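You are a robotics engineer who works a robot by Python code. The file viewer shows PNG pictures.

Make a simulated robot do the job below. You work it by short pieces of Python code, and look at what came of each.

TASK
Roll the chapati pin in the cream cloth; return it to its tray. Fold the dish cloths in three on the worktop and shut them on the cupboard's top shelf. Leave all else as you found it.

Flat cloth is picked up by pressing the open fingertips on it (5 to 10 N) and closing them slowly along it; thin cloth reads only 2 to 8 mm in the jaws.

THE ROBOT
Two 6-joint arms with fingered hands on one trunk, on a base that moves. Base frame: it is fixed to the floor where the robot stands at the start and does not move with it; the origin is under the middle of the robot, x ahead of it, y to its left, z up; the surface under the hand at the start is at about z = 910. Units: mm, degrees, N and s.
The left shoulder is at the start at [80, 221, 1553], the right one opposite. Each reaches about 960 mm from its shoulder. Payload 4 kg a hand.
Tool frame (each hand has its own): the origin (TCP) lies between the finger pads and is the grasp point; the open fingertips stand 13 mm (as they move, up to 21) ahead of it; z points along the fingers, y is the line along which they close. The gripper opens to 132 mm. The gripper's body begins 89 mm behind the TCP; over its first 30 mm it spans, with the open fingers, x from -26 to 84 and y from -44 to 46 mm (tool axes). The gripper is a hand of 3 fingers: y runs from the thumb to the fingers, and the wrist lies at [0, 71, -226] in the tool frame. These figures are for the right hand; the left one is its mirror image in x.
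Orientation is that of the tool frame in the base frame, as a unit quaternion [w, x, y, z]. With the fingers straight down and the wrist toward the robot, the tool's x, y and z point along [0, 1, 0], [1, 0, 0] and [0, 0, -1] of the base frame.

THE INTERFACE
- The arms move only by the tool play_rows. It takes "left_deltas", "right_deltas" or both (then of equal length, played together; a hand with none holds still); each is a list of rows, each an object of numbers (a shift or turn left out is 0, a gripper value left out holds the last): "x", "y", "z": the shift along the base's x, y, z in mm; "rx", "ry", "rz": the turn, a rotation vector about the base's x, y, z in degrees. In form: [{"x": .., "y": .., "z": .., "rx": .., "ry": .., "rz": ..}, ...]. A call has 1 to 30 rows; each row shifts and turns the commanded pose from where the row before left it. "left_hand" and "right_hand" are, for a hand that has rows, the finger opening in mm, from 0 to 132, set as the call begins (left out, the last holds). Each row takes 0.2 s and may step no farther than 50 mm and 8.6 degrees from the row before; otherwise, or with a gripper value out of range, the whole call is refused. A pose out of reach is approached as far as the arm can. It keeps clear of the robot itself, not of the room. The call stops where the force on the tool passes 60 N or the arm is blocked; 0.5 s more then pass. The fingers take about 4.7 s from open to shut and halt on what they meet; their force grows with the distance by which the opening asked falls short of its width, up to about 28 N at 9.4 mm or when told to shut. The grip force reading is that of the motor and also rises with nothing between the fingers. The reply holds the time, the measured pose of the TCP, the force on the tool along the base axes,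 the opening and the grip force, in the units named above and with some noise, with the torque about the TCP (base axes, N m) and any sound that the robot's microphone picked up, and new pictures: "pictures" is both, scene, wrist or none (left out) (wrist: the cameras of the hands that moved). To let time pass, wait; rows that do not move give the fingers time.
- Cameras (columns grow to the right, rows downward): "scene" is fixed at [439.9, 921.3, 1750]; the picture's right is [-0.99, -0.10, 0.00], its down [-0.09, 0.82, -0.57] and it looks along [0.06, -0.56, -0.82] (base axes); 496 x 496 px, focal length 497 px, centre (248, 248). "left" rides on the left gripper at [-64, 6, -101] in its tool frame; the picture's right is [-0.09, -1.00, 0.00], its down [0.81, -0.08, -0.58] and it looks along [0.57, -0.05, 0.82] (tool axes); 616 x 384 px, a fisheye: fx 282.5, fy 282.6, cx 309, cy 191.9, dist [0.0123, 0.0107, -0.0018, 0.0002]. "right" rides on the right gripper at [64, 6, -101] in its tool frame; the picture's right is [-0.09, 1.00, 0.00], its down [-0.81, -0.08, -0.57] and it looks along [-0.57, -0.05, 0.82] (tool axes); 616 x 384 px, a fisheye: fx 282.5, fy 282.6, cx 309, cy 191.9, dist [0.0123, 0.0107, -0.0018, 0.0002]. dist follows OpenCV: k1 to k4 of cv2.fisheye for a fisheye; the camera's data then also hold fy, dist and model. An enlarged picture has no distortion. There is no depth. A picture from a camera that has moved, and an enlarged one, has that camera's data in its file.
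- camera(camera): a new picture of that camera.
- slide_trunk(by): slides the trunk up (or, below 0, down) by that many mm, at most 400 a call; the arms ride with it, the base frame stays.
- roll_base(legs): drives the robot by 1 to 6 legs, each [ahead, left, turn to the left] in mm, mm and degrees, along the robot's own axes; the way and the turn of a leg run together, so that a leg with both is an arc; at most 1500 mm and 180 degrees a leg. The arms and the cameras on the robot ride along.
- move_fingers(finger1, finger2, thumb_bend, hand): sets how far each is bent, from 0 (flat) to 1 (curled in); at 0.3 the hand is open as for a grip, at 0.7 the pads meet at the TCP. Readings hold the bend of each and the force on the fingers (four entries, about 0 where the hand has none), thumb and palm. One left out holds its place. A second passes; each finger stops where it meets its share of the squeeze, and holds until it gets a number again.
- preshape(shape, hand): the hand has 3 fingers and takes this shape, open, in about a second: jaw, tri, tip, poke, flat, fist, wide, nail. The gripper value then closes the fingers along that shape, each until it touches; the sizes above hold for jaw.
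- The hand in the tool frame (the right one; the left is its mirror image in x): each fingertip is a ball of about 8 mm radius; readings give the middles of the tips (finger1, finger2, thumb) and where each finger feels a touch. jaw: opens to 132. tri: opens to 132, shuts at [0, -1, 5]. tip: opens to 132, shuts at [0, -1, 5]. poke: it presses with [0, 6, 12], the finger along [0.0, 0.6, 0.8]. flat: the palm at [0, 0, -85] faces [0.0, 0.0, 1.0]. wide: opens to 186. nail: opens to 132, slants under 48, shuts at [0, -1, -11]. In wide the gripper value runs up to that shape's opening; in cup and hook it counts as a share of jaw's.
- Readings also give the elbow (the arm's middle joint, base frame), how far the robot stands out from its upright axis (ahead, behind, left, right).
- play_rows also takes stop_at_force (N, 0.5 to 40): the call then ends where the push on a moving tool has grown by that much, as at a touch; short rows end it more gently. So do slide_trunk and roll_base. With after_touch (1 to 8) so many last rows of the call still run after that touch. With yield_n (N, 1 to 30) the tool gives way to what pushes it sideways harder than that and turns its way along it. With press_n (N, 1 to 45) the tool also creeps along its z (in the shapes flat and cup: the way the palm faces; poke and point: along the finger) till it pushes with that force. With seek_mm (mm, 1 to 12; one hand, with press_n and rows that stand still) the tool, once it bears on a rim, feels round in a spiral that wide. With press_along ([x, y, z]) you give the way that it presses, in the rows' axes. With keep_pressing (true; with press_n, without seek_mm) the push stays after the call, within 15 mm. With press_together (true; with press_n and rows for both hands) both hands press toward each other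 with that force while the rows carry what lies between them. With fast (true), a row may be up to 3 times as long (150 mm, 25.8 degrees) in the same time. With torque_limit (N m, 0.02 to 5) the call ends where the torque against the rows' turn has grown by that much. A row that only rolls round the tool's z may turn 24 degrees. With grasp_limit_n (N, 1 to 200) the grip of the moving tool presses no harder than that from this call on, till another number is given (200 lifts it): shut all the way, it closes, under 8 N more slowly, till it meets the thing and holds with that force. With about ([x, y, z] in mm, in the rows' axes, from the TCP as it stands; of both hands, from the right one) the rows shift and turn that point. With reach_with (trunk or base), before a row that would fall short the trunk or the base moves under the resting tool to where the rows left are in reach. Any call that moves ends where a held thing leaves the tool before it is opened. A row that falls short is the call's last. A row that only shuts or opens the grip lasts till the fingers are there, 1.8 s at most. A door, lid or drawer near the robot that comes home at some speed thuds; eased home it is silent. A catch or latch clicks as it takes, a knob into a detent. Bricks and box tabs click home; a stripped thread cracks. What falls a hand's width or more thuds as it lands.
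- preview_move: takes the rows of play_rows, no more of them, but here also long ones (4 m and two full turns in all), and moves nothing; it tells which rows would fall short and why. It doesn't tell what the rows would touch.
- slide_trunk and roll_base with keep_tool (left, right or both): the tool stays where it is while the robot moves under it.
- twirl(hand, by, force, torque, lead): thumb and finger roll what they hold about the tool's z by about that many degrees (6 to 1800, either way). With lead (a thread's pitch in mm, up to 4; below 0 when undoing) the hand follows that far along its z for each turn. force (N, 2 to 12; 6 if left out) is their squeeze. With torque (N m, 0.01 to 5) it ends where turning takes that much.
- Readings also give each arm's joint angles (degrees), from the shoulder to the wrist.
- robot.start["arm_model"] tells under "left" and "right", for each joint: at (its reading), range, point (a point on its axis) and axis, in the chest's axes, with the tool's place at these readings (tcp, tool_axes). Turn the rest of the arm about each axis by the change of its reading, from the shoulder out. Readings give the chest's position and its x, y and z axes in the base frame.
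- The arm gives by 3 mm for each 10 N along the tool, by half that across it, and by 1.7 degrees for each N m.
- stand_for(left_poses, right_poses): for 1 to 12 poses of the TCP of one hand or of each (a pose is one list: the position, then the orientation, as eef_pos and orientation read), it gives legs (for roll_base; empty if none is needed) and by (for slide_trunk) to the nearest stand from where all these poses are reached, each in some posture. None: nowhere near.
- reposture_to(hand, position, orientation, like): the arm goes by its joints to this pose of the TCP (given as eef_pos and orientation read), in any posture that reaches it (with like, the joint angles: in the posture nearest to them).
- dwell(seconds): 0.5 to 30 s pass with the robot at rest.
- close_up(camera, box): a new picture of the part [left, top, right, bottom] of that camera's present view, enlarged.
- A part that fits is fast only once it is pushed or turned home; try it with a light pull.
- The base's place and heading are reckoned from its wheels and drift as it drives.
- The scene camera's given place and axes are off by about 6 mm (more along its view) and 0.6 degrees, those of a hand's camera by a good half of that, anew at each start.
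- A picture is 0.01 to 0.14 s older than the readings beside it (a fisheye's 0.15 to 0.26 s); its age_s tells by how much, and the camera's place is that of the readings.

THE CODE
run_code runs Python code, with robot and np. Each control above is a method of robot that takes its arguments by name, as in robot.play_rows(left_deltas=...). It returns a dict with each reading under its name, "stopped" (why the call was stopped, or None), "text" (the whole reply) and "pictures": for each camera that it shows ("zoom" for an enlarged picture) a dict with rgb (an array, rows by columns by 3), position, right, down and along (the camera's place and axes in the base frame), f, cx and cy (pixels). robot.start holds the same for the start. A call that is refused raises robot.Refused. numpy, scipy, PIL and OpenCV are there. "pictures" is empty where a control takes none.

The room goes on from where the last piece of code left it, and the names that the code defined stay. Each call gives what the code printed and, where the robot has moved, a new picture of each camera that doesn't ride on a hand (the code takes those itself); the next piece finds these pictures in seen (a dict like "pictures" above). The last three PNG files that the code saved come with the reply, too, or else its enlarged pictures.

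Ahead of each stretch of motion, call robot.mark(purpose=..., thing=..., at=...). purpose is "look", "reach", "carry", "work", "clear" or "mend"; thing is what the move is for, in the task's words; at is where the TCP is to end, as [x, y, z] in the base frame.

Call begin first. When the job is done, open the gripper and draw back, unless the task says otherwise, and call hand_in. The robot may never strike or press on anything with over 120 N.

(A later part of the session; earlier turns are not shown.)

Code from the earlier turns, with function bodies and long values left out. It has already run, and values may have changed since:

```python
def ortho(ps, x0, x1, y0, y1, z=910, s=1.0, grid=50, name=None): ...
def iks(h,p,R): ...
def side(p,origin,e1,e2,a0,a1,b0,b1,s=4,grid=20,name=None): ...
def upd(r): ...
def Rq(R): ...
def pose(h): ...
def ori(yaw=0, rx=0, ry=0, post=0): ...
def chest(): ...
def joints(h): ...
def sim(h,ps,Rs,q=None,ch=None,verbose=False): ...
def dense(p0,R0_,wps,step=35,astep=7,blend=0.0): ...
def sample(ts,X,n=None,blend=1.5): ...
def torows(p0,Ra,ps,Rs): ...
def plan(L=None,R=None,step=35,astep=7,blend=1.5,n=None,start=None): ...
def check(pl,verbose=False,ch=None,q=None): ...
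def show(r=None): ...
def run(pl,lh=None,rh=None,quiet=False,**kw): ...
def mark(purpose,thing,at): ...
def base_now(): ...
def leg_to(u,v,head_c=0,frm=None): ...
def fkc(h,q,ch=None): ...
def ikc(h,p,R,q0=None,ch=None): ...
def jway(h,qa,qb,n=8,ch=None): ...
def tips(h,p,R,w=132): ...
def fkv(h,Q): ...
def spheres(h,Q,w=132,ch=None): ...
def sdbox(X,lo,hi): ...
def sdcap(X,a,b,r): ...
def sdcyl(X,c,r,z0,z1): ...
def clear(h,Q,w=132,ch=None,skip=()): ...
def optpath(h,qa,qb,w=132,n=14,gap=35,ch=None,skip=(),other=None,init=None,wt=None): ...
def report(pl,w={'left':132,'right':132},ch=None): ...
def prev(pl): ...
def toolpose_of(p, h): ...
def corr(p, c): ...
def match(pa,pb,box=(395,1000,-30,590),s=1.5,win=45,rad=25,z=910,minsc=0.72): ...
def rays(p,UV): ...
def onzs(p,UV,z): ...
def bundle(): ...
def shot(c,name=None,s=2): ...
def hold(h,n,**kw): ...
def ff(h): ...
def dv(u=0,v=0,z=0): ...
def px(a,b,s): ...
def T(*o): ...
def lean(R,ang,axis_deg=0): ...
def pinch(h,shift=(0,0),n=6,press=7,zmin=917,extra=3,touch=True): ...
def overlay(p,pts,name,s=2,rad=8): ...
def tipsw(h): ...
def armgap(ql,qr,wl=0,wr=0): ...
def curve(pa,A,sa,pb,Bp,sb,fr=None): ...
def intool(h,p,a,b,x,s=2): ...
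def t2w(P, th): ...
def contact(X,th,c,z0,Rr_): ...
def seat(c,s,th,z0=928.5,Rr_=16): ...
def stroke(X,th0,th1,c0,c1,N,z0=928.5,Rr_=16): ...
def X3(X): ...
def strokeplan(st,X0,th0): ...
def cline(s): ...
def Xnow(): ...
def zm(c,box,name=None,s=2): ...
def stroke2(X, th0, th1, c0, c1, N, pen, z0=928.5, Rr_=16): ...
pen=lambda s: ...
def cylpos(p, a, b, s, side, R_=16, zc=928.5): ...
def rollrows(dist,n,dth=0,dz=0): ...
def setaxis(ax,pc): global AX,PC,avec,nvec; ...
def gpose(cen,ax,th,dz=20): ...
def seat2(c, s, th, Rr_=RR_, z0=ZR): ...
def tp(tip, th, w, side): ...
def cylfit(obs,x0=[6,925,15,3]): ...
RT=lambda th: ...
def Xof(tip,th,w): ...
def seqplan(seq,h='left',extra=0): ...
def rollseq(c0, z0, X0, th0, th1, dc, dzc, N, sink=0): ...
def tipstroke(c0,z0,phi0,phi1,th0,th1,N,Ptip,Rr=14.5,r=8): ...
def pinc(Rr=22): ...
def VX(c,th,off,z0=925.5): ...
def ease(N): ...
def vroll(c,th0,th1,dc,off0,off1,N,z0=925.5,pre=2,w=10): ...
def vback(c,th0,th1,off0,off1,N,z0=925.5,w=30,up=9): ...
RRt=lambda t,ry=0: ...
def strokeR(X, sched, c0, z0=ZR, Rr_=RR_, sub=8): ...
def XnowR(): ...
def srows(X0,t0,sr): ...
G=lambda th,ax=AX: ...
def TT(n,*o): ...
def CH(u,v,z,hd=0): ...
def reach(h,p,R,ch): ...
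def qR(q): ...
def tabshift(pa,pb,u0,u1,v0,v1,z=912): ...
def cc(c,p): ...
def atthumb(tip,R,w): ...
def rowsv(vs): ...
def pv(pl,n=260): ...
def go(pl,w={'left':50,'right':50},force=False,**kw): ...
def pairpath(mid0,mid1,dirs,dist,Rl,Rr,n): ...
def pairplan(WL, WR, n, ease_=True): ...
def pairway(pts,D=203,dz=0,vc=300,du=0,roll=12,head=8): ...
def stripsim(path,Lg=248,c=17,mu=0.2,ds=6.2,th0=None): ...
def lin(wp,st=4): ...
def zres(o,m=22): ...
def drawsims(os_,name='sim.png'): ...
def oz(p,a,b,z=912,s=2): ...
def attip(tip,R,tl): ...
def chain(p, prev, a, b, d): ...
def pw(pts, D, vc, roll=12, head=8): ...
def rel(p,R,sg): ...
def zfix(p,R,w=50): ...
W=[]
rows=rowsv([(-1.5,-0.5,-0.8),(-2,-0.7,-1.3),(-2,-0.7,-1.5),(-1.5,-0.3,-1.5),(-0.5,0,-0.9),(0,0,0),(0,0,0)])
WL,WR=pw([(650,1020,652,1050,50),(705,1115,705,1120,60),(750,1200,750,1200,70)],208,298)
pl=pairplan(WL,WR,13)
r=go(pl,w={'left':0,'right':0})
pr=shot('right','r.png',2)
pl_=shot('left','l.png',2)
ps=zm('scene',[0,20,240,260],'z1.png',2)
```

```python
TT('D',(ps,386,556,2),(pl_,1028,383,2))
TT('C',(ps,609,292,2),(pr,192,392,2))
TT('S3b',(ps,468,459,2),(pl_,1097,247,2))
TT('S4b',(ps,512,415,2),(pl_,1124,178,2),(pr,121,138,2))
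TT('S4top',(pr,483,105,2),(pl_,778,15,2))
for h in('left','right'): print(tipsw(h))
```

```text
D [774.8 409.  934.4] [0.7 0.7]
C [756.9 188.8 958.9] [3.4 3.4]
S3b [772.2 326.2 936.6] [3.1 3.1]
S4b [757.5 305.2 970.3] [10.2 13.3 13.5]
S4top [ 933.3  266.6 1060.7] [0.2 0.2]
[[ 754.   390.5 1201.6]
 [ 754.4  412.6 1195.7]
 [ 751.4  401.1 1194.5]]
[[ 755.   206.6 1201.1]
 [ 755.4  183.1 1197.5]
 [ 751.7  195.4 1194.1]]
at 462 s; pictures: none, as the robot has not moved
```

```python
WL,WR=pw([(764,1172,764,1172,68),(732,1120,732,1120,62),(680,1062,680,1062,55),(618,1008,618,1008,48),(552,968,552,968,42)],213,298)
mark('work','orange dish cloth: lay it flat',WR[-1][0])
pl=pairplan(WL,WR,17)
r=go(pl,w={'left':0,'right':0})
pr=shot('right','r.png',2);pl_=shot('left','l.png',2);ps=zm('scene',[30,50,270,250],'z1.png',2)
```

```text
left rows 17 maxerr 0.2 margin [ 91.  53.  37. 157.  28. 155.] qend [-16. -13. 104.   7. -87.  17.] dq 2 minelbow z 1210 minwrist z 1182
right rows 17 maxerr 0.2 margin [ 90.  53.  37. 157.  28. 154.] qend [-17. -13. 104.   7. -87.  18.] dq 2 minelbow z 1210 minwrist z 1182
left {'counter': 40, 'wall': 234, 'wok': 322, 'wokh': 530, 'wokl': 394, 'hob': 384, 'tray': 46}
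right {'counter': 40, 'wall': 234, 'wok': 127, 'wokh': 297, 'wokl': 202, 'hob': 196, 'tray': 228}
arm-arm 63 (np.int64(16), np.int64(6), np.int64(6))
left [551.8 404.6 968.2] z [0.66, -0.09, -0.74] y [0.75, 0.1, 0.65] F [ 1.8  1.6 -3.2] w 0.0 gf 28.0 q [-17. -13. 105.   7. -88.  18.]
right [552.  191.  968.3] z [0.66, 0.09, -0.75] y [0.75, -0.11, 0.65] F [ 1.2 -0.5 -3.3] w 0.0 gf 28.0 q [-17. -13. 105.   7. -88.  18.]
t 466.8 chest [  95.9  297.4 1586.6] {}
at 467 s; pictures: scene, r.png, l.png, z1.png
```

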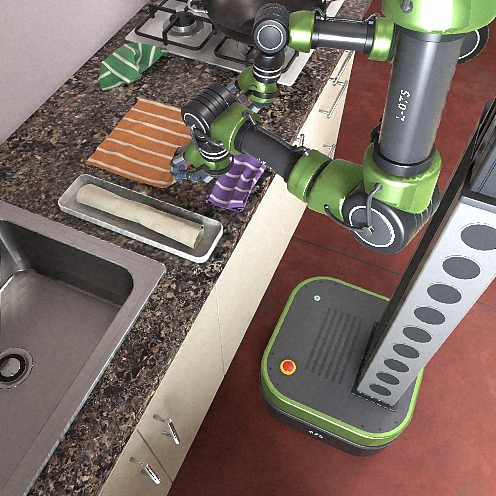

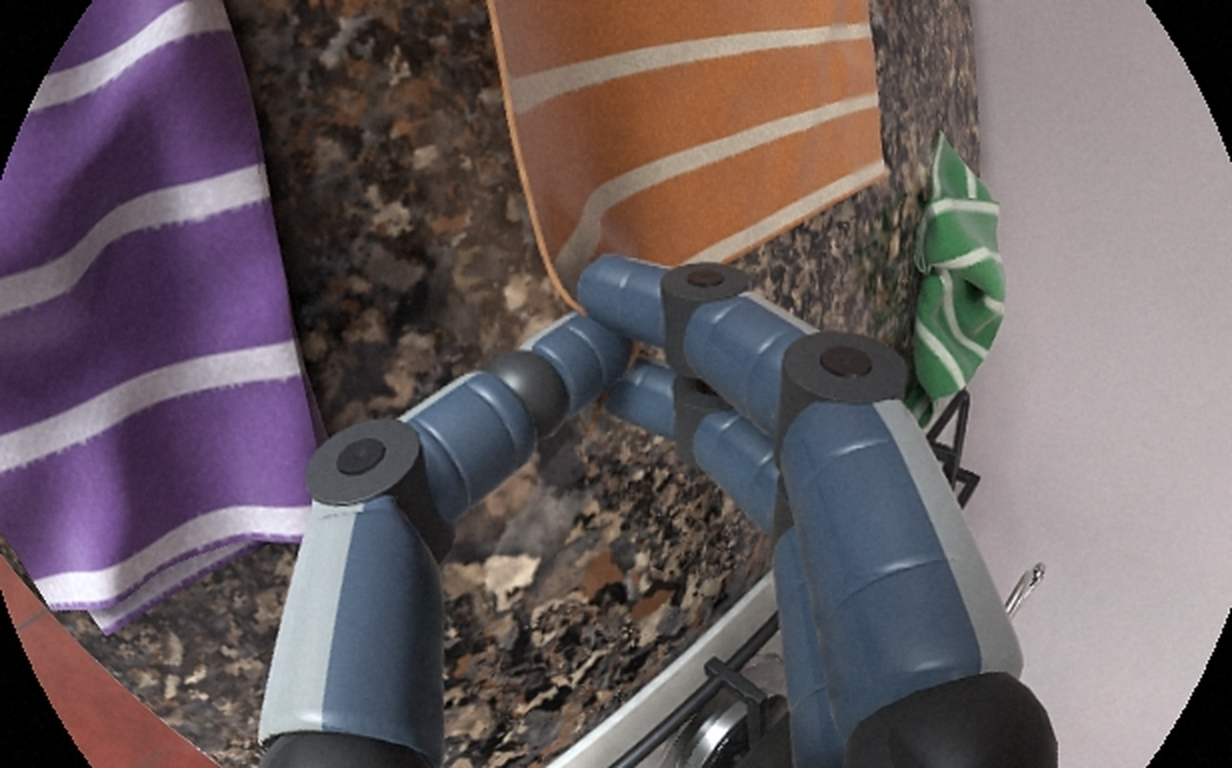

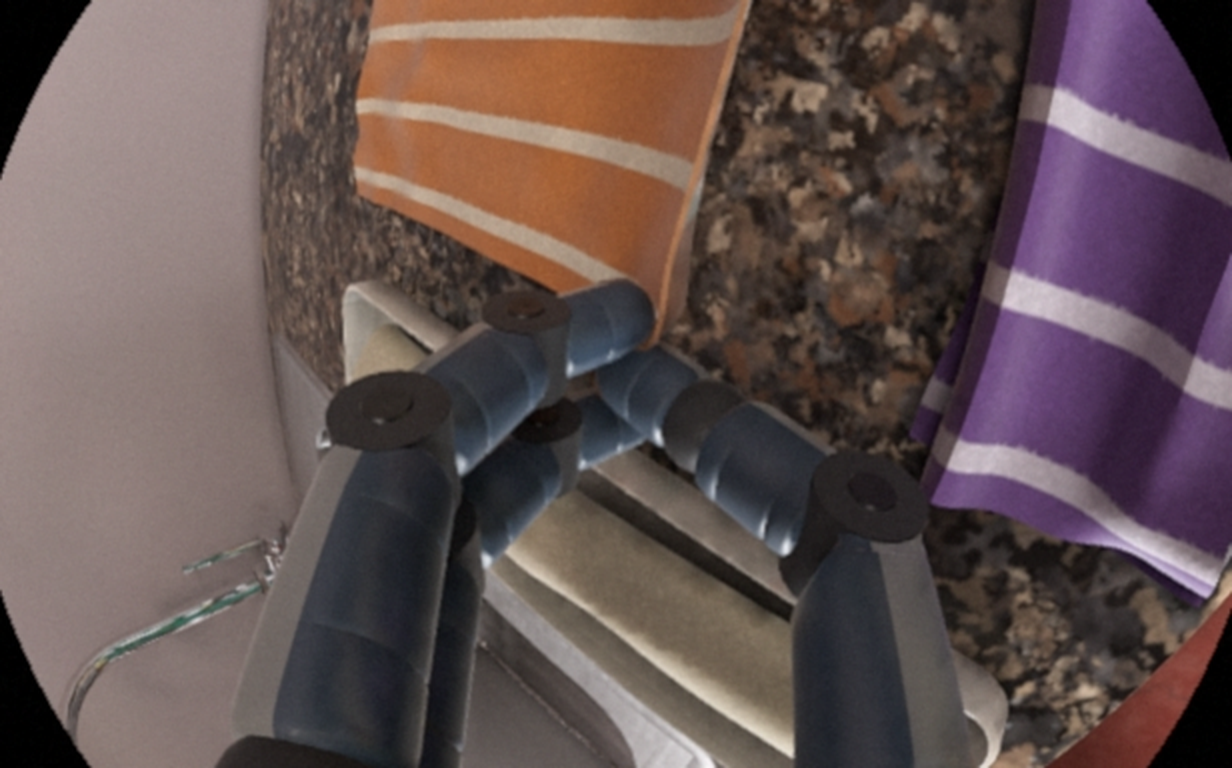

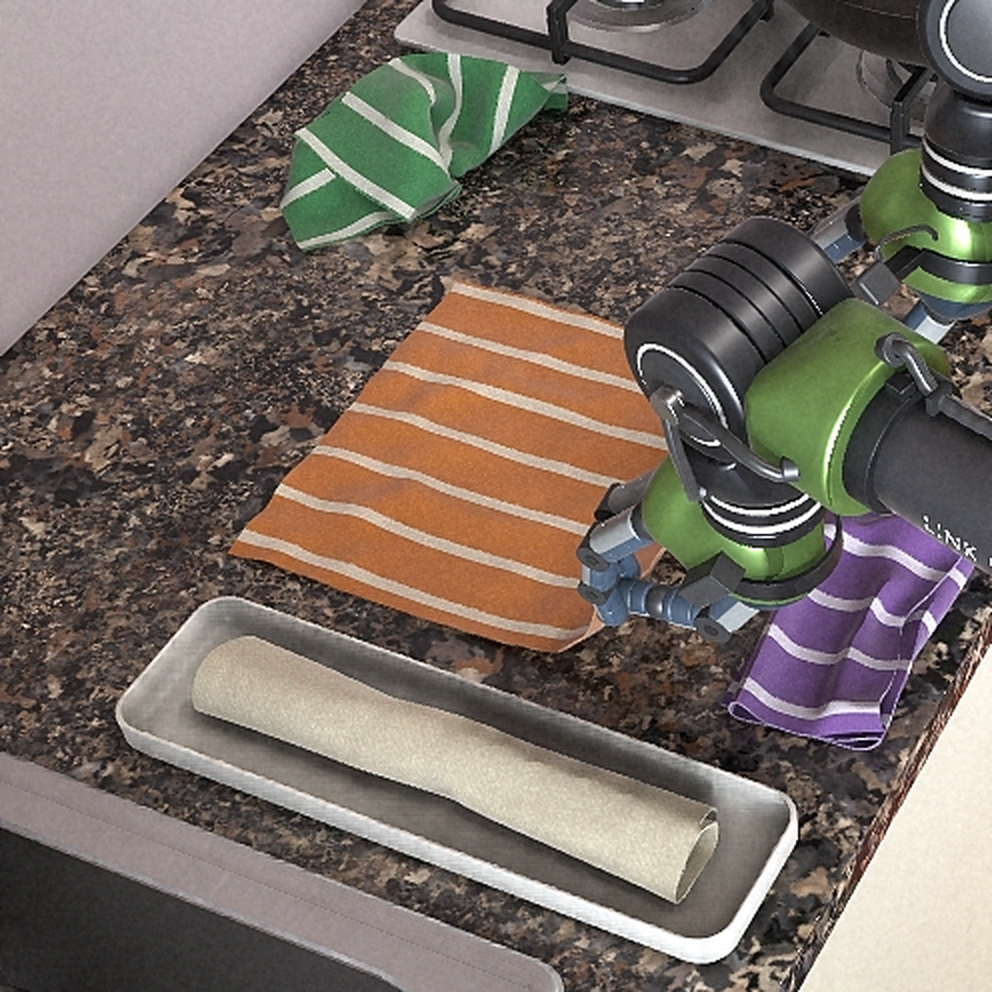

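```python
TT('D',(ps,229,552,2),(pl_,357,194,2))
TT('C',(ps,453,279,2),(pr,886,173,2))
print('scene z913',oz(ps,229,552,913),oz(ps,453,279,913),'mid far',oz(ps,350,406,913))
print('left side',[oz(ps,a,b,913).tolist() for a,b in((300,576),(400,612),(480,640))],[oz(pl_,a,b,913).tolist() for a,b in((357,194),(450,236),(550,287))])
print('right side',[oz(ps,a,b,913).tolist() for a,b in((520,296),(620,325))],[oz(pr,a,b,913).tolist() for a,b in((886,173),(800,221),(725,263))])
o=ortho([ps],480,860,100,500,913,2.4,50,'o.png')
```

```text
D [793.9 424.  911.9] [0.3 0.3]
C [799.5 175.8 914.5] [0.7 0.7]
scene z913 [793. 425. 913.] [801. 173. 913.] mid far [797. 297. 913.]
left side [[747.0, 424.0, 913.0], [683.0, 424.0, 913.0], [633.0, 424.0, 913.0]] [[792.0, 423.0, 913.0], [694.0, 421.0, 913.0], [628.0, 422.0, 913.0]]
right side [[756.0, 170.0, 913.0], [687.0, 168.0, 913.0]] [[801.0, 176.0, 913.0], [704.0, 171.0, 913.0], [649.0, 169.0, 913.0]]
at 467 s; pictures: o.png
```

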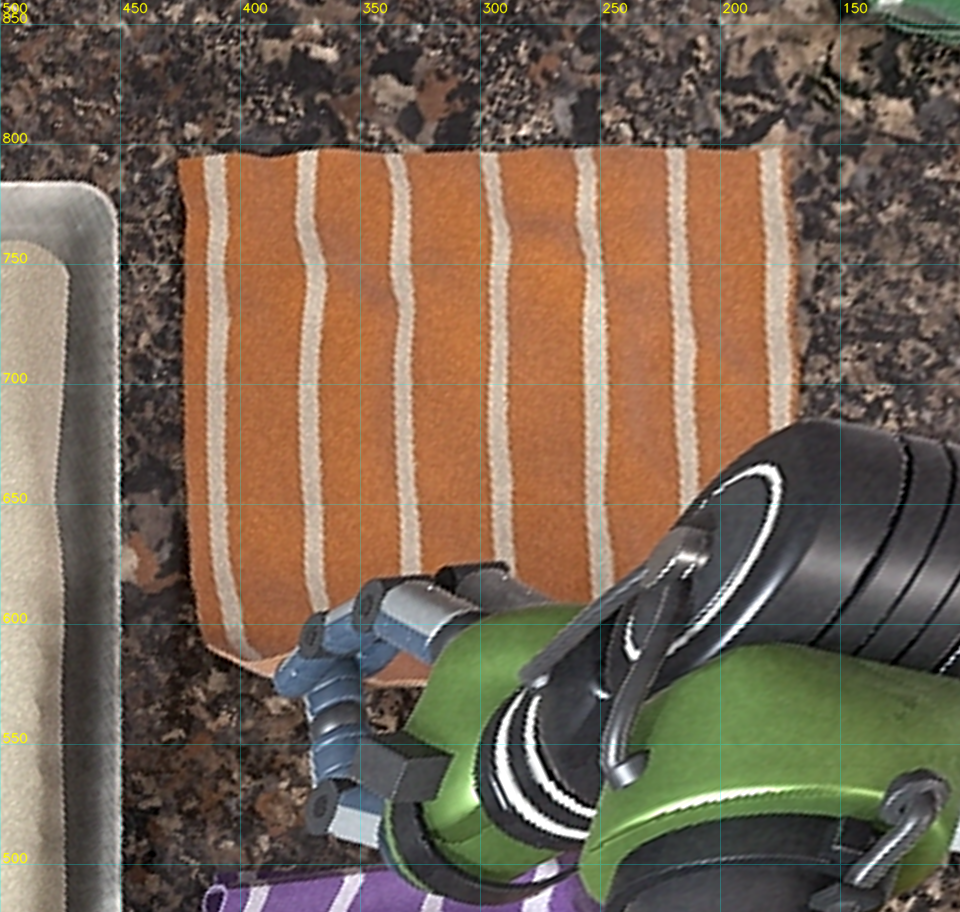

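```python
FL,FR=794,799
WL,WR=pw([(598,1008,600,1008,46),(650,1052,653,1052,50),(FL-90,1093,FR-90,1093,55)],215,297.5)
mark('work','orange dish cloth: fold in three',WR[-1][0])
pl=pairplan(WL,WR,11)
r=go(pl,w={'left':0,'right':0})
pr=shot('right','r.png',2);pl_=shot('left','l.png',2);ps=zm('scene',[50,50,230,210],'z1.png',2)
```

```text
left rows 11 maxerr 0.2 margin [ 91.  53.  41. 157.  23. 155.] qend [-11.   3. 104.   7. -91.  12.] dq 2 minelbow z 1210 minwrist z 1186
right rows 11 maxerr 0.1 margin [ 90.  54.  42. 157.  23. 154.] qend [-12.   4. 103.   7. -91.  13.] dq 2 minelbow z 1210 minwrist z 1186
left {'counter': 45, 'wall': 296, 'wok': 324, 'wokh': 531, 'wokl': 396, 'hob': 385, 'tray': 49}
right {'counter': 45, 'wall': 291, 'wok': 130, 'wokh': 301, 'wokl': 201, 'hob': 196, 'tray': 231}
arm-arm 63 (np.int64(0), np.int64(6), np.int64(6))
left [ 704.1  404.8 1093. ] z [0.81, -0.11, -0.57] y [0.58, 0.13, 0.8] F [ 1.1  0.9 -3.9] w 0.0 gf 28.2 q [-12.   3. 105.   7. -91.  13.]
right [ 708.4  190.1 1093. ] z [0.81, 0.11, -0.57] y [0.58, -0.13, 0.8] F [ 0.8 -1.2 -4.4] w 0.0 gf 27.7 q [-12.   4. 104.   7. -91.  13.]
t 469.5 chest [  97.1  297.3 1586.6] {}
at 470 s; pictures: scene, r.png, l.png, z1.png
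```

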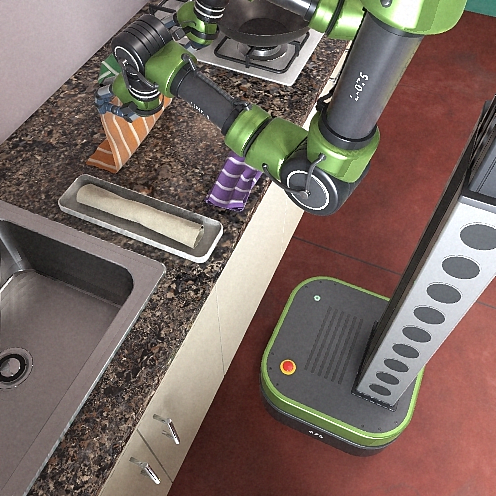

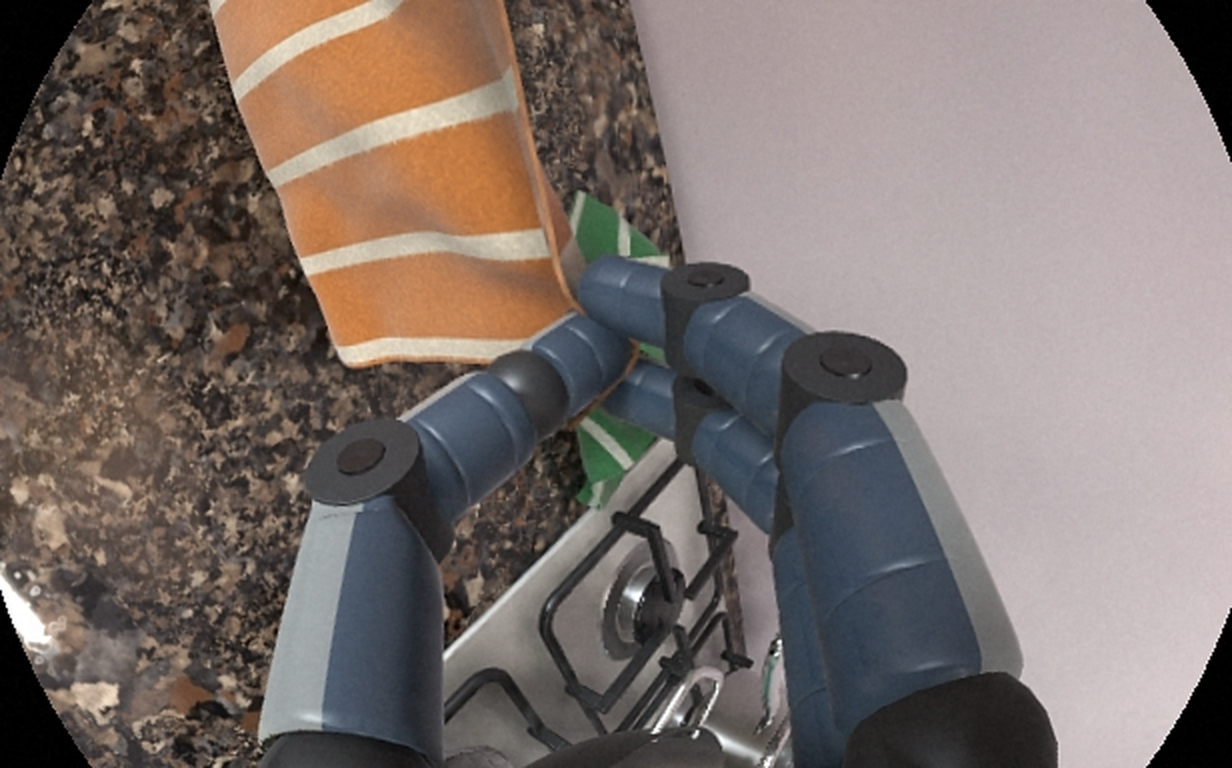

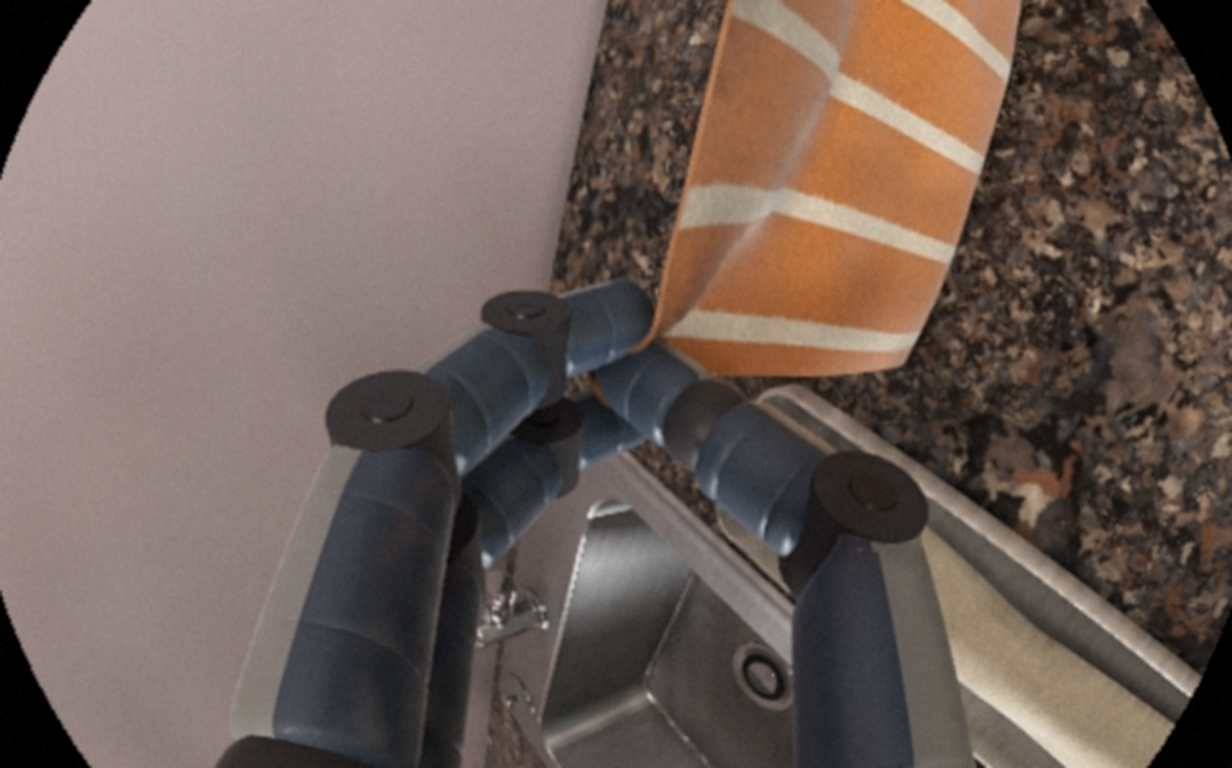

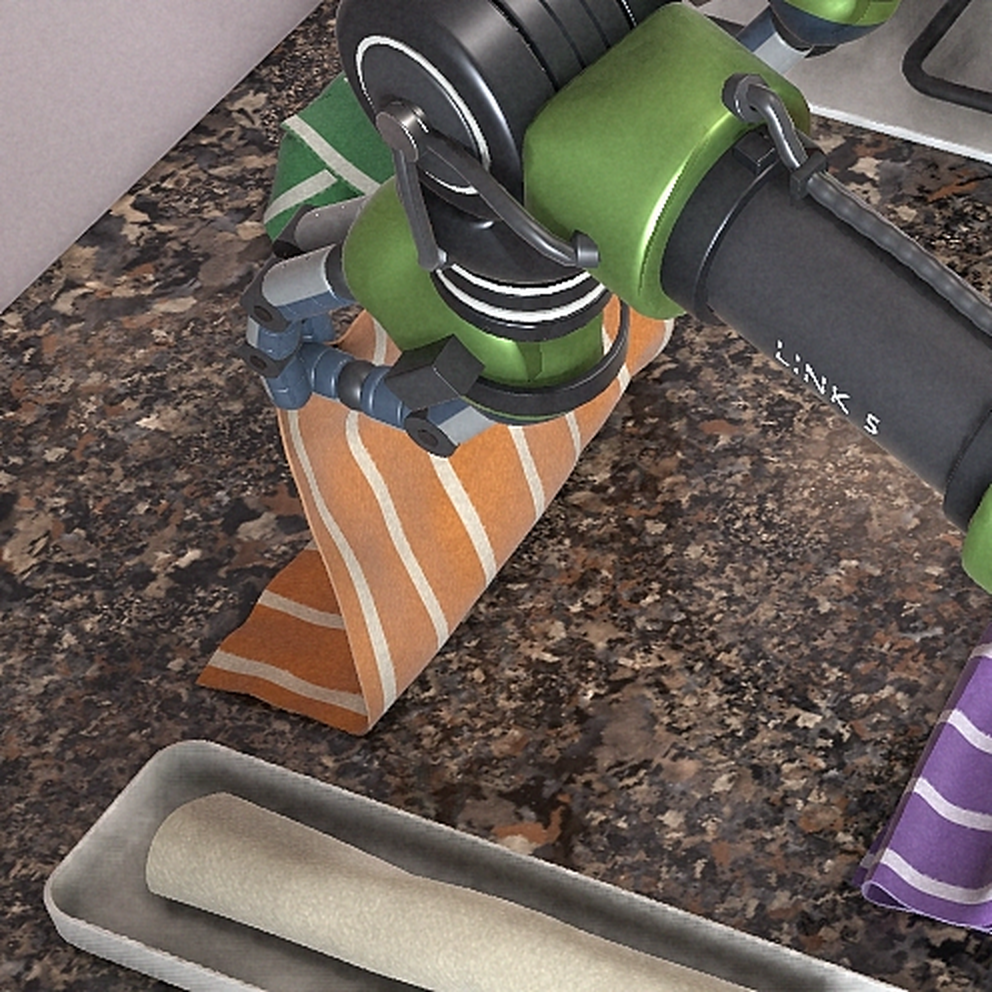

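```python
print('D',oz(ps,197,683,913),'foldL',oz(ps,366,735,916),oz(pl_,905,365,918),'foldR',oz(pr,340,362,918))
WL,WR=pw([(FL-62,1070,FR-62,1070,52),(FL-32,1040,FR-32,1040,50),(FL-5,1007,FR-5,1007,47)],215,297.5)
pl=pairplan(WL,WR,10)
r=go(pl,w={'left':0,'right':0})
pr=shot('right','r.png',2);pl_=shot('left','l.png',2);ps=zm('scene',[50,80,170,200],'z1.png',2)
```

```text
D [791. 426. 913.] foldL [710. 424. 916.] [707. 424. 918.] foldR [712. 164. 918.]
left rows 10 maxerr 0.2 margin [ 96.  70.  44. 156.  24. 160.] qend [ -9.  20.  70.   8. -82.   9.] dq 5 minelbow z 1216 minwrist z 1212
right rows 10 maxerr 0.2 margin [ 95.  71.  45. 157.  24. 159.] qend [-10.  21.  68.   7. -82.  10.] dq 5 minelbow z 1216 minwrist z 1212
left {'counter': 79, 'wall': 210, 'wok': 332, 'wokh': 568, 'wokl': 360, 'hob': 395, 'tray': 78}
right {'counter': 79, 'wall': 205, 'wok': 138, 'wokh': 294, 'wokl': 165, 'hob': 206, 'tray': 248}
arm-arm 67 (np.int64(9), np.int64(6), np.int64(6))
left [ 788.7  404.5 1007.6] z [0.73, -0.11, -0.68] y [0.69, 0.12, 0.72] F [ 1.3  1.3 -3. ] w 0.0 gf 28.1 q [ -9.  19.  72.   8. -83.  10.]
right [ 794.1  190.1 1006.9] z [0.72, 0.1, -0.68] y [0.69, -0.11, 0.72] F [ 0.8 -0.7 -3.5] w 0.0 gf 28.3 q [ -9.  20.  70.   7. -82.  10.]
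t 472.8 chest [  98.2  297.4 1586.6] {}
at 473 s; pictures: scene, r.png, l.png, z1.png
```

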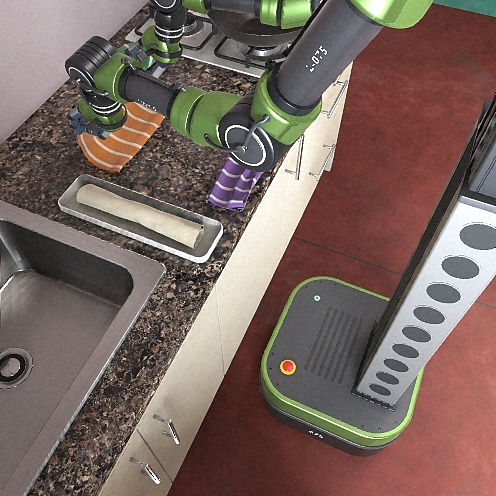

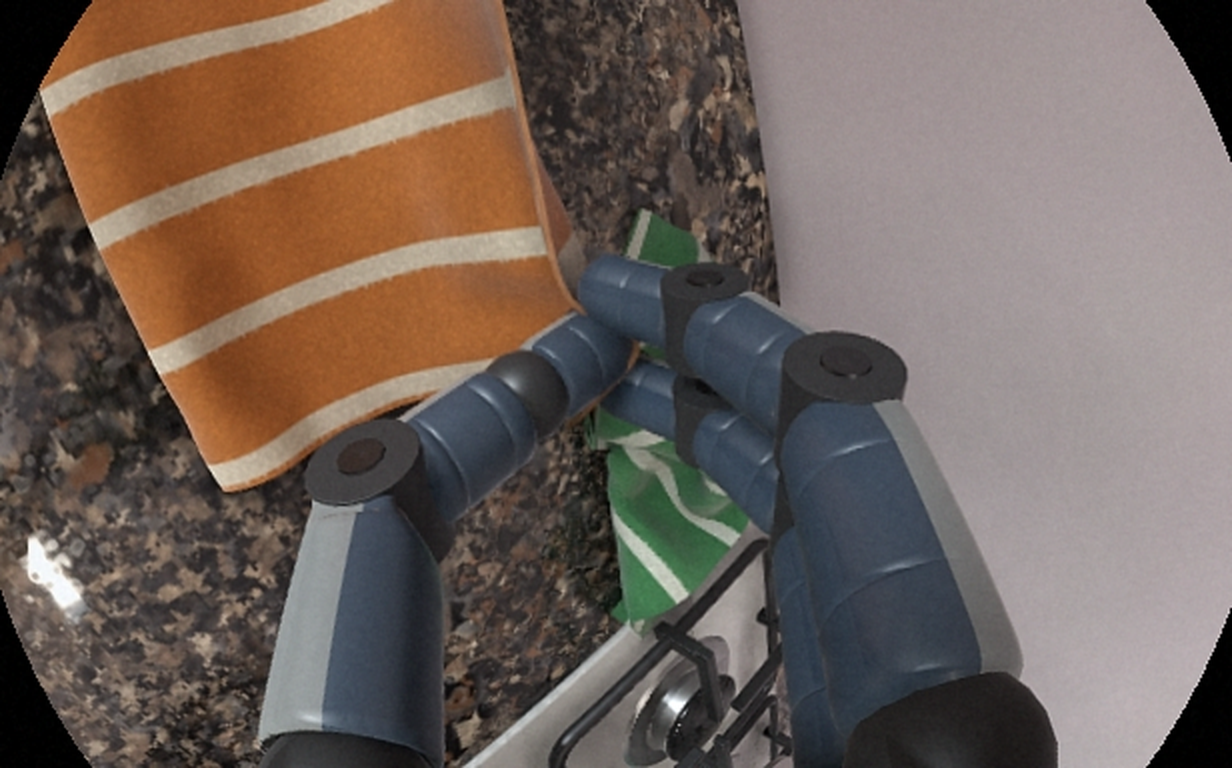

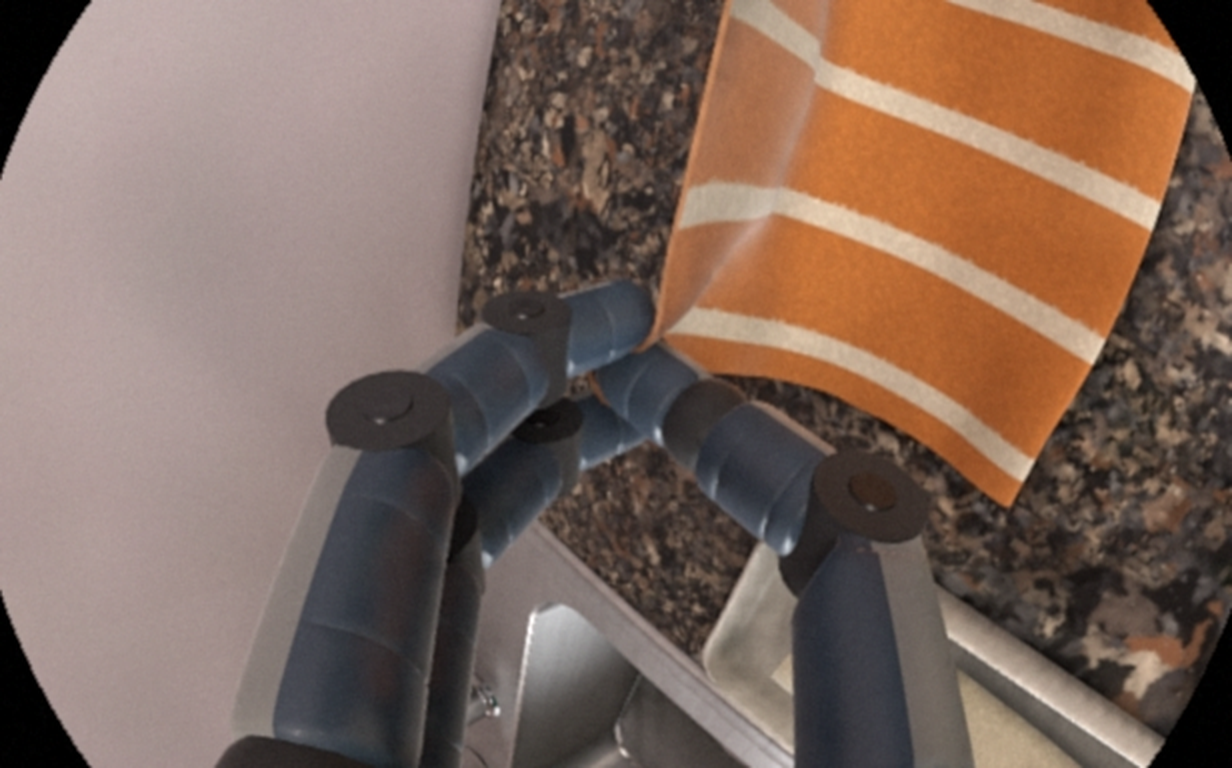

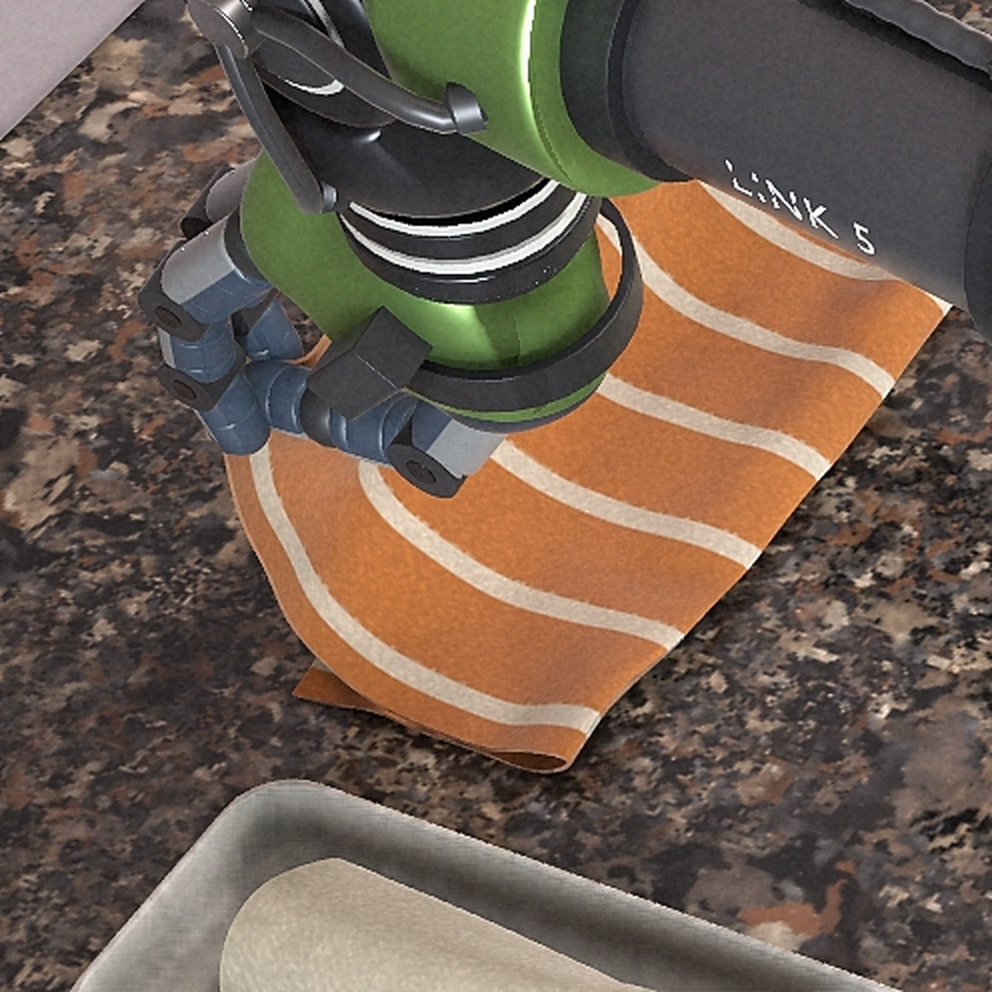

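```python
fL=TT('foldL',(ps,568,768,2),(pl_,1012,505,2))
print('D',oz(ps,293,694,913),'foldR',oz(pr,222,488,918),oz(pr,45,98,918),oz(pl_,1195,80,918))
```

```text
foldL [702.3 422.4 919.3] [1.1 1.1]
D [792. 426. 913.] foldR [705. 171. 918.] [703. 292. 918.] [702. 291. 918.]
at 473 s; pictures: none, as the robot has not moved
```

```python
WL,WR=pw([(FL-7,990,FR-8,990,45),(FL-33,962,FR-35,962,42),(724,941,727,941,38)],213,297.5)
pl=pairplan(WL,WR,10)
r=go(pl,w={'left':0,'right':0})
pr=shot('right','r.png',2);pl_=shot('left','l.png',2);ps=zm('scene',[60,85,180,205],'z1.png',2)
```

```text
left rows 10 maxerr 0.2 margin [ 97.  82.  63. 156.  30. 161.] qend [-10.  16.  67.   8. -85.  11.] dq 2 minelbow z 1237 minwrist z 1161
right rows 10 maxerr 0.2 margin [ 96.  83.  62. 156.  31. 161.] qend [-11.  17.  67.   8. -84.  11.] dq 1 minelbow z 1239 minwrist z 1161
left {'counter': 14, 'wall': 208, 'wok': 320, 'wokh': 568, 'wokl': 357, 'hob': 378, 'tray': 37}
right {'counter': 14, 'wall': 203, 'wok': 115, 'wokh': 293, 'wokl': 164, 'hob': 188, 'tray': 217}
arm-arm 61 (np.int64(9), np.int64(6), np.int64(6))
left [724.  404.4 940.6] z [0.61, -0.08, -0.79] y [0.79, 0.1, 0.6] F [ 1.7  1.7 -2.7] w 0.0 gf 28.3 q [-11.  16.  68.   8. -85.  12.]
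right [727.5 191.  941. ] z [0.61, 0.09, -0.78] y [0.79, -0.1, 0.61] F [ 0.8 -0.4 -3.2] w 0.0 gf 27.9 q [-11.  16.  68.   8. -84.  11.]
t 475.3 chest [  98.   297.5 1586.6] {}
at 475 s; pictures: scene, r.png, l.png, z1.png
```

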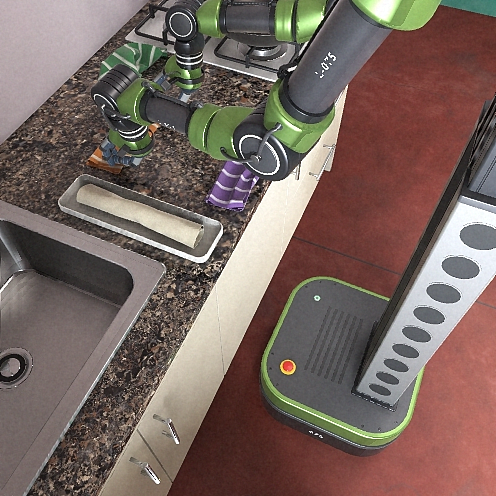

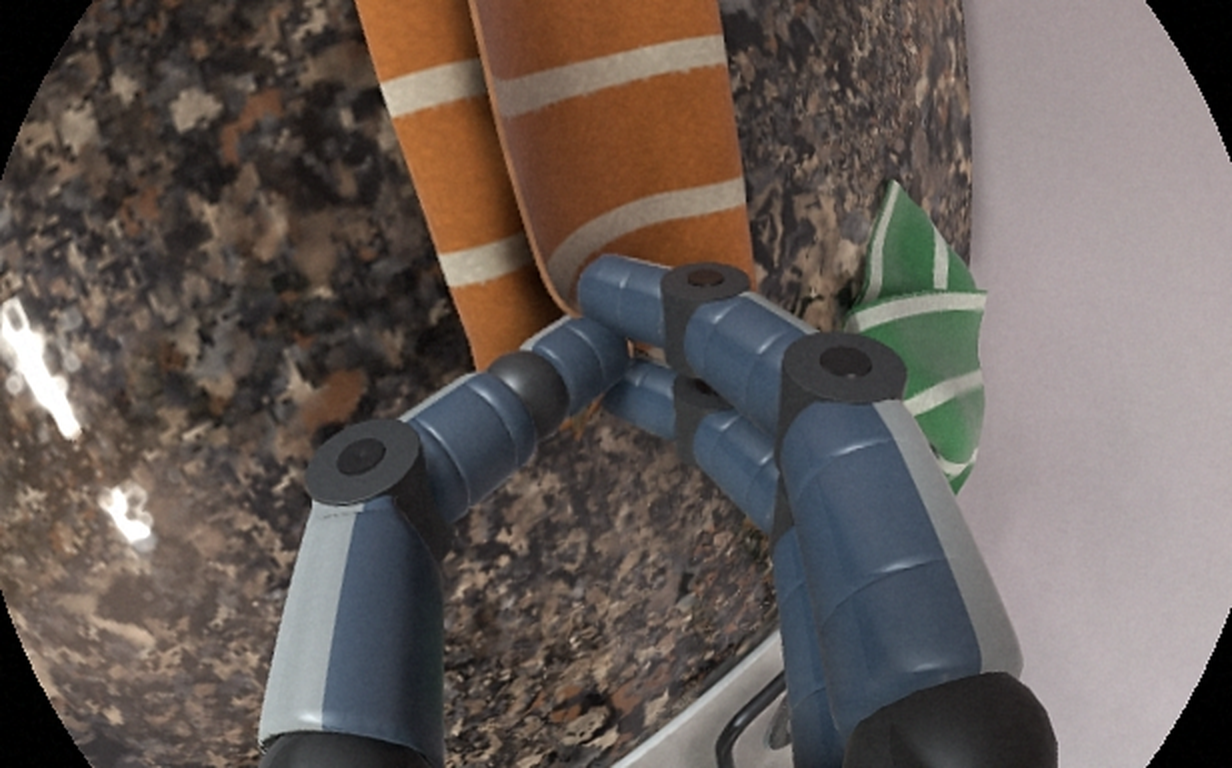

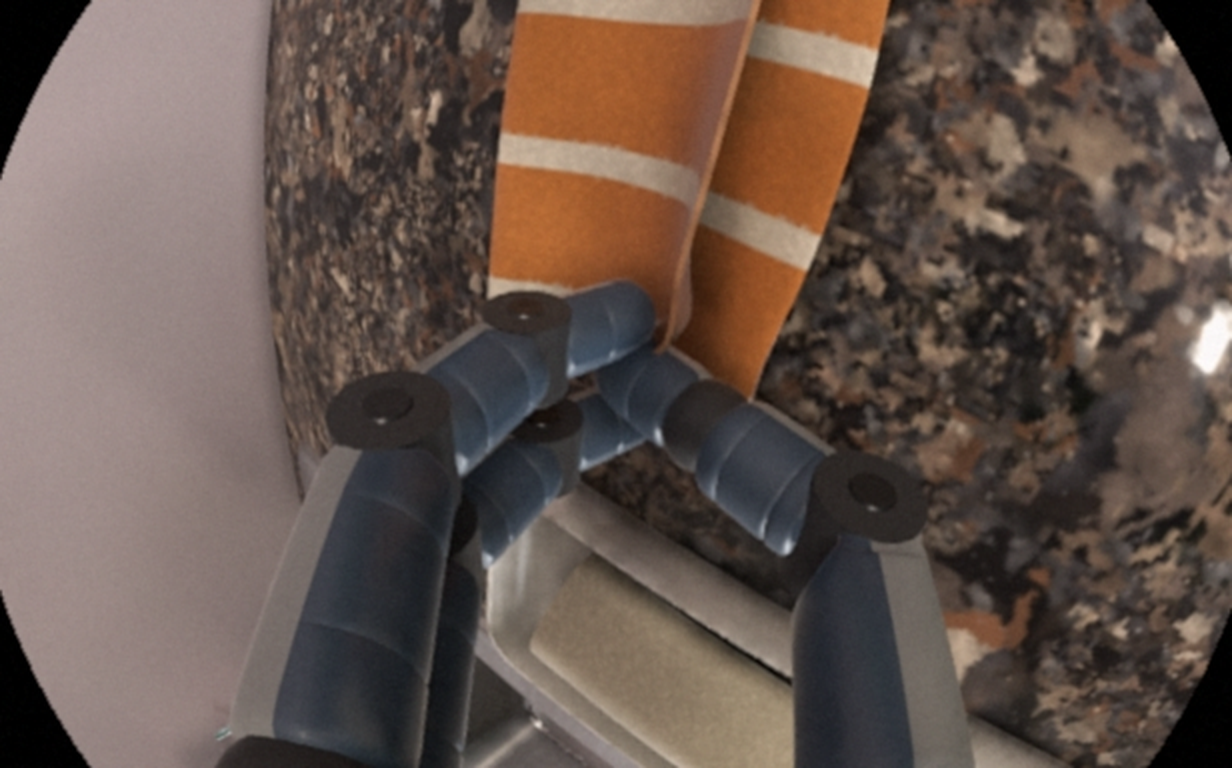

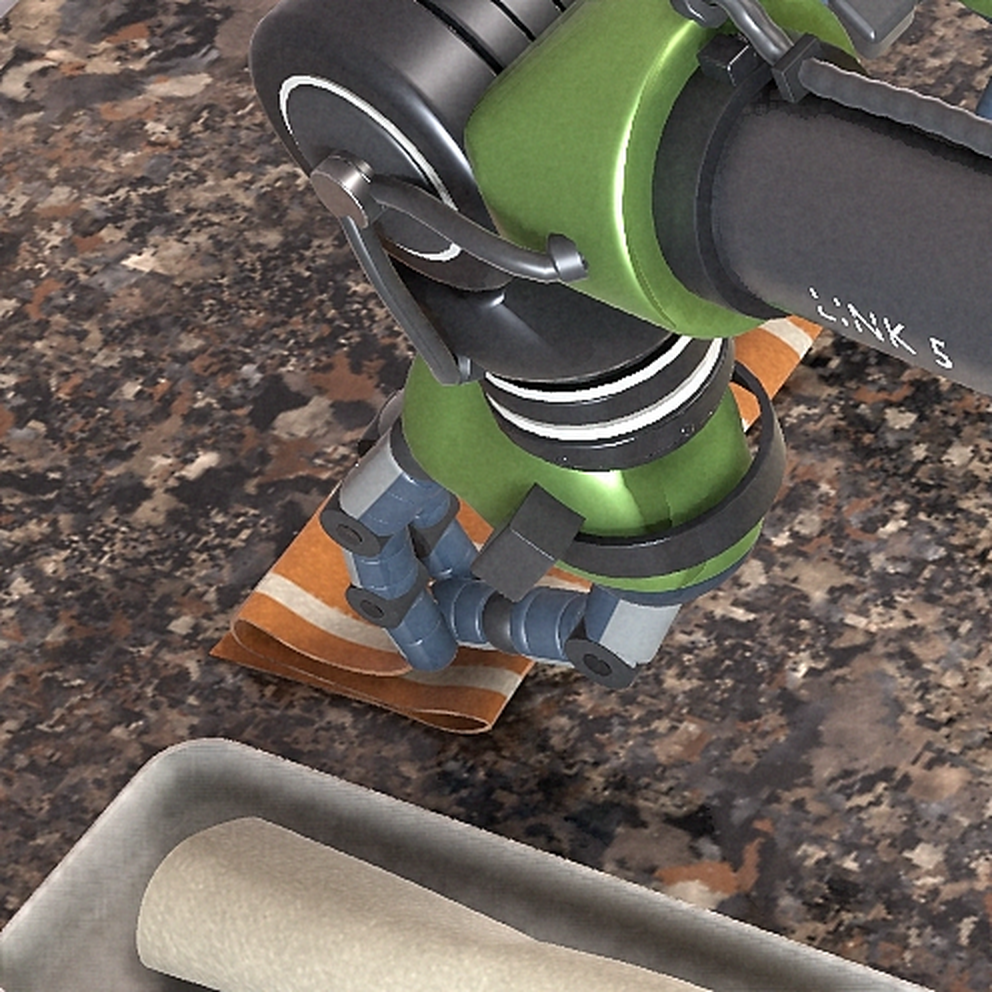

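```python
WL,WR=pw([(716,940,719,940,48)],211,297.5)
pl=pairplan(WL,WR,4)
r=go(pl,w={'left':0,'right':0})
pL,RL=pose('left');pR,RR=pose('right')
def rel2(p,R,sg): return [(p+[2,0,4],R,2.5),(p+[-1,0,7],R,2.5),(p+[-30,sg*2,10],R,10),(p+[-52,sg*4,60],R,25)]
mark('clear','orange dish cloth',pR+[-52,-4,60])
pl=plan(L=rel2(pL,RL,1),R=rel2(pR,RR,-1))
check(pl);report(pl,{'left':20,'right':20})
pr=shot('right','r.png',2);pl_=shot('left','l.png',2);ps=zm('scene',[60,85,180,205],'z1.png',2)
```

```text
left rows 4 maxerr 0.0 margin [ 96.  75.  67. 156.  33. 161.] qend [-11.   9.  74.   8. -74.  10.] dq 3 minelbow z 1223 minwrist z 1142
right rows 4 maxerr 0.0 margin [ 96.  76.  66. 156.  33. 161.] qend [-11.  10.  73.   7. -74.  11.] dq 3 minelbow z 1224 minwrist z 1142
left {'counter': 12, 'wall': 277, 'wok': 318, 'wokh': 561, 'wokl': 367, 'hob': 378, 'tray': 36}
right {'counter': 12, 'wall': 274, 'wok': 98, 'wokh': 288, 'wokl': 171, 'hob': 184, 'tray': 213}
arm-arm 61 (np.int64(0), np.int64(6), np.int64(6))
left [715.7 402.9 939.7] z [0.73, -0.11, -0.67] y [0.68, 0.11, 0.72] F [ 1.3  1.5 -3. ] w 0.0 gf 27.3 q [-11.   9.  74.   8. -74.  10.]
right [718.5 192.1 940.9] z [0.73, 0.1, -0.68] y [0.68, -0.12, 0.72] F [ 1.3 -1.1 -3.9] w 0.0 gf 28.2 q [-11.   9.  74.   8. -75.  10.]
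t 477.2 chest [  97.4  297.4 1586.6] {}
left rows 11 maxerr 0.1 margin [ 95.  66.  52. 156.  29. 160.] qend [-12.  -0.  95.   7. -86.  12.] dq 5 minelbow z 1212 minwrist z 1143
right rows 11 maxerr 0.1 margin [ 95.  67.  53. 156.  29. 159.] qend [-12.   1.  94.   7. -86.  13.] dq 5 minelbow z 1212 minwrist z 1145
left {'counter': 5, 'wall': 275, 'wok': 318, 'wokh': 551, 'wokl': 373, 'hob': 378, 'tray': 38}
right {'counter': 6, 'wall': 273, 'wok': 99, 'wokh': 288, 'wokl': 182, 'hob': 184, 'tray': 214}
arm-arm 63 (np.int64(1), np.int64(6), np.int64(6))
at 477 s; pictures: scene, r.png, l.png, z1.png
```

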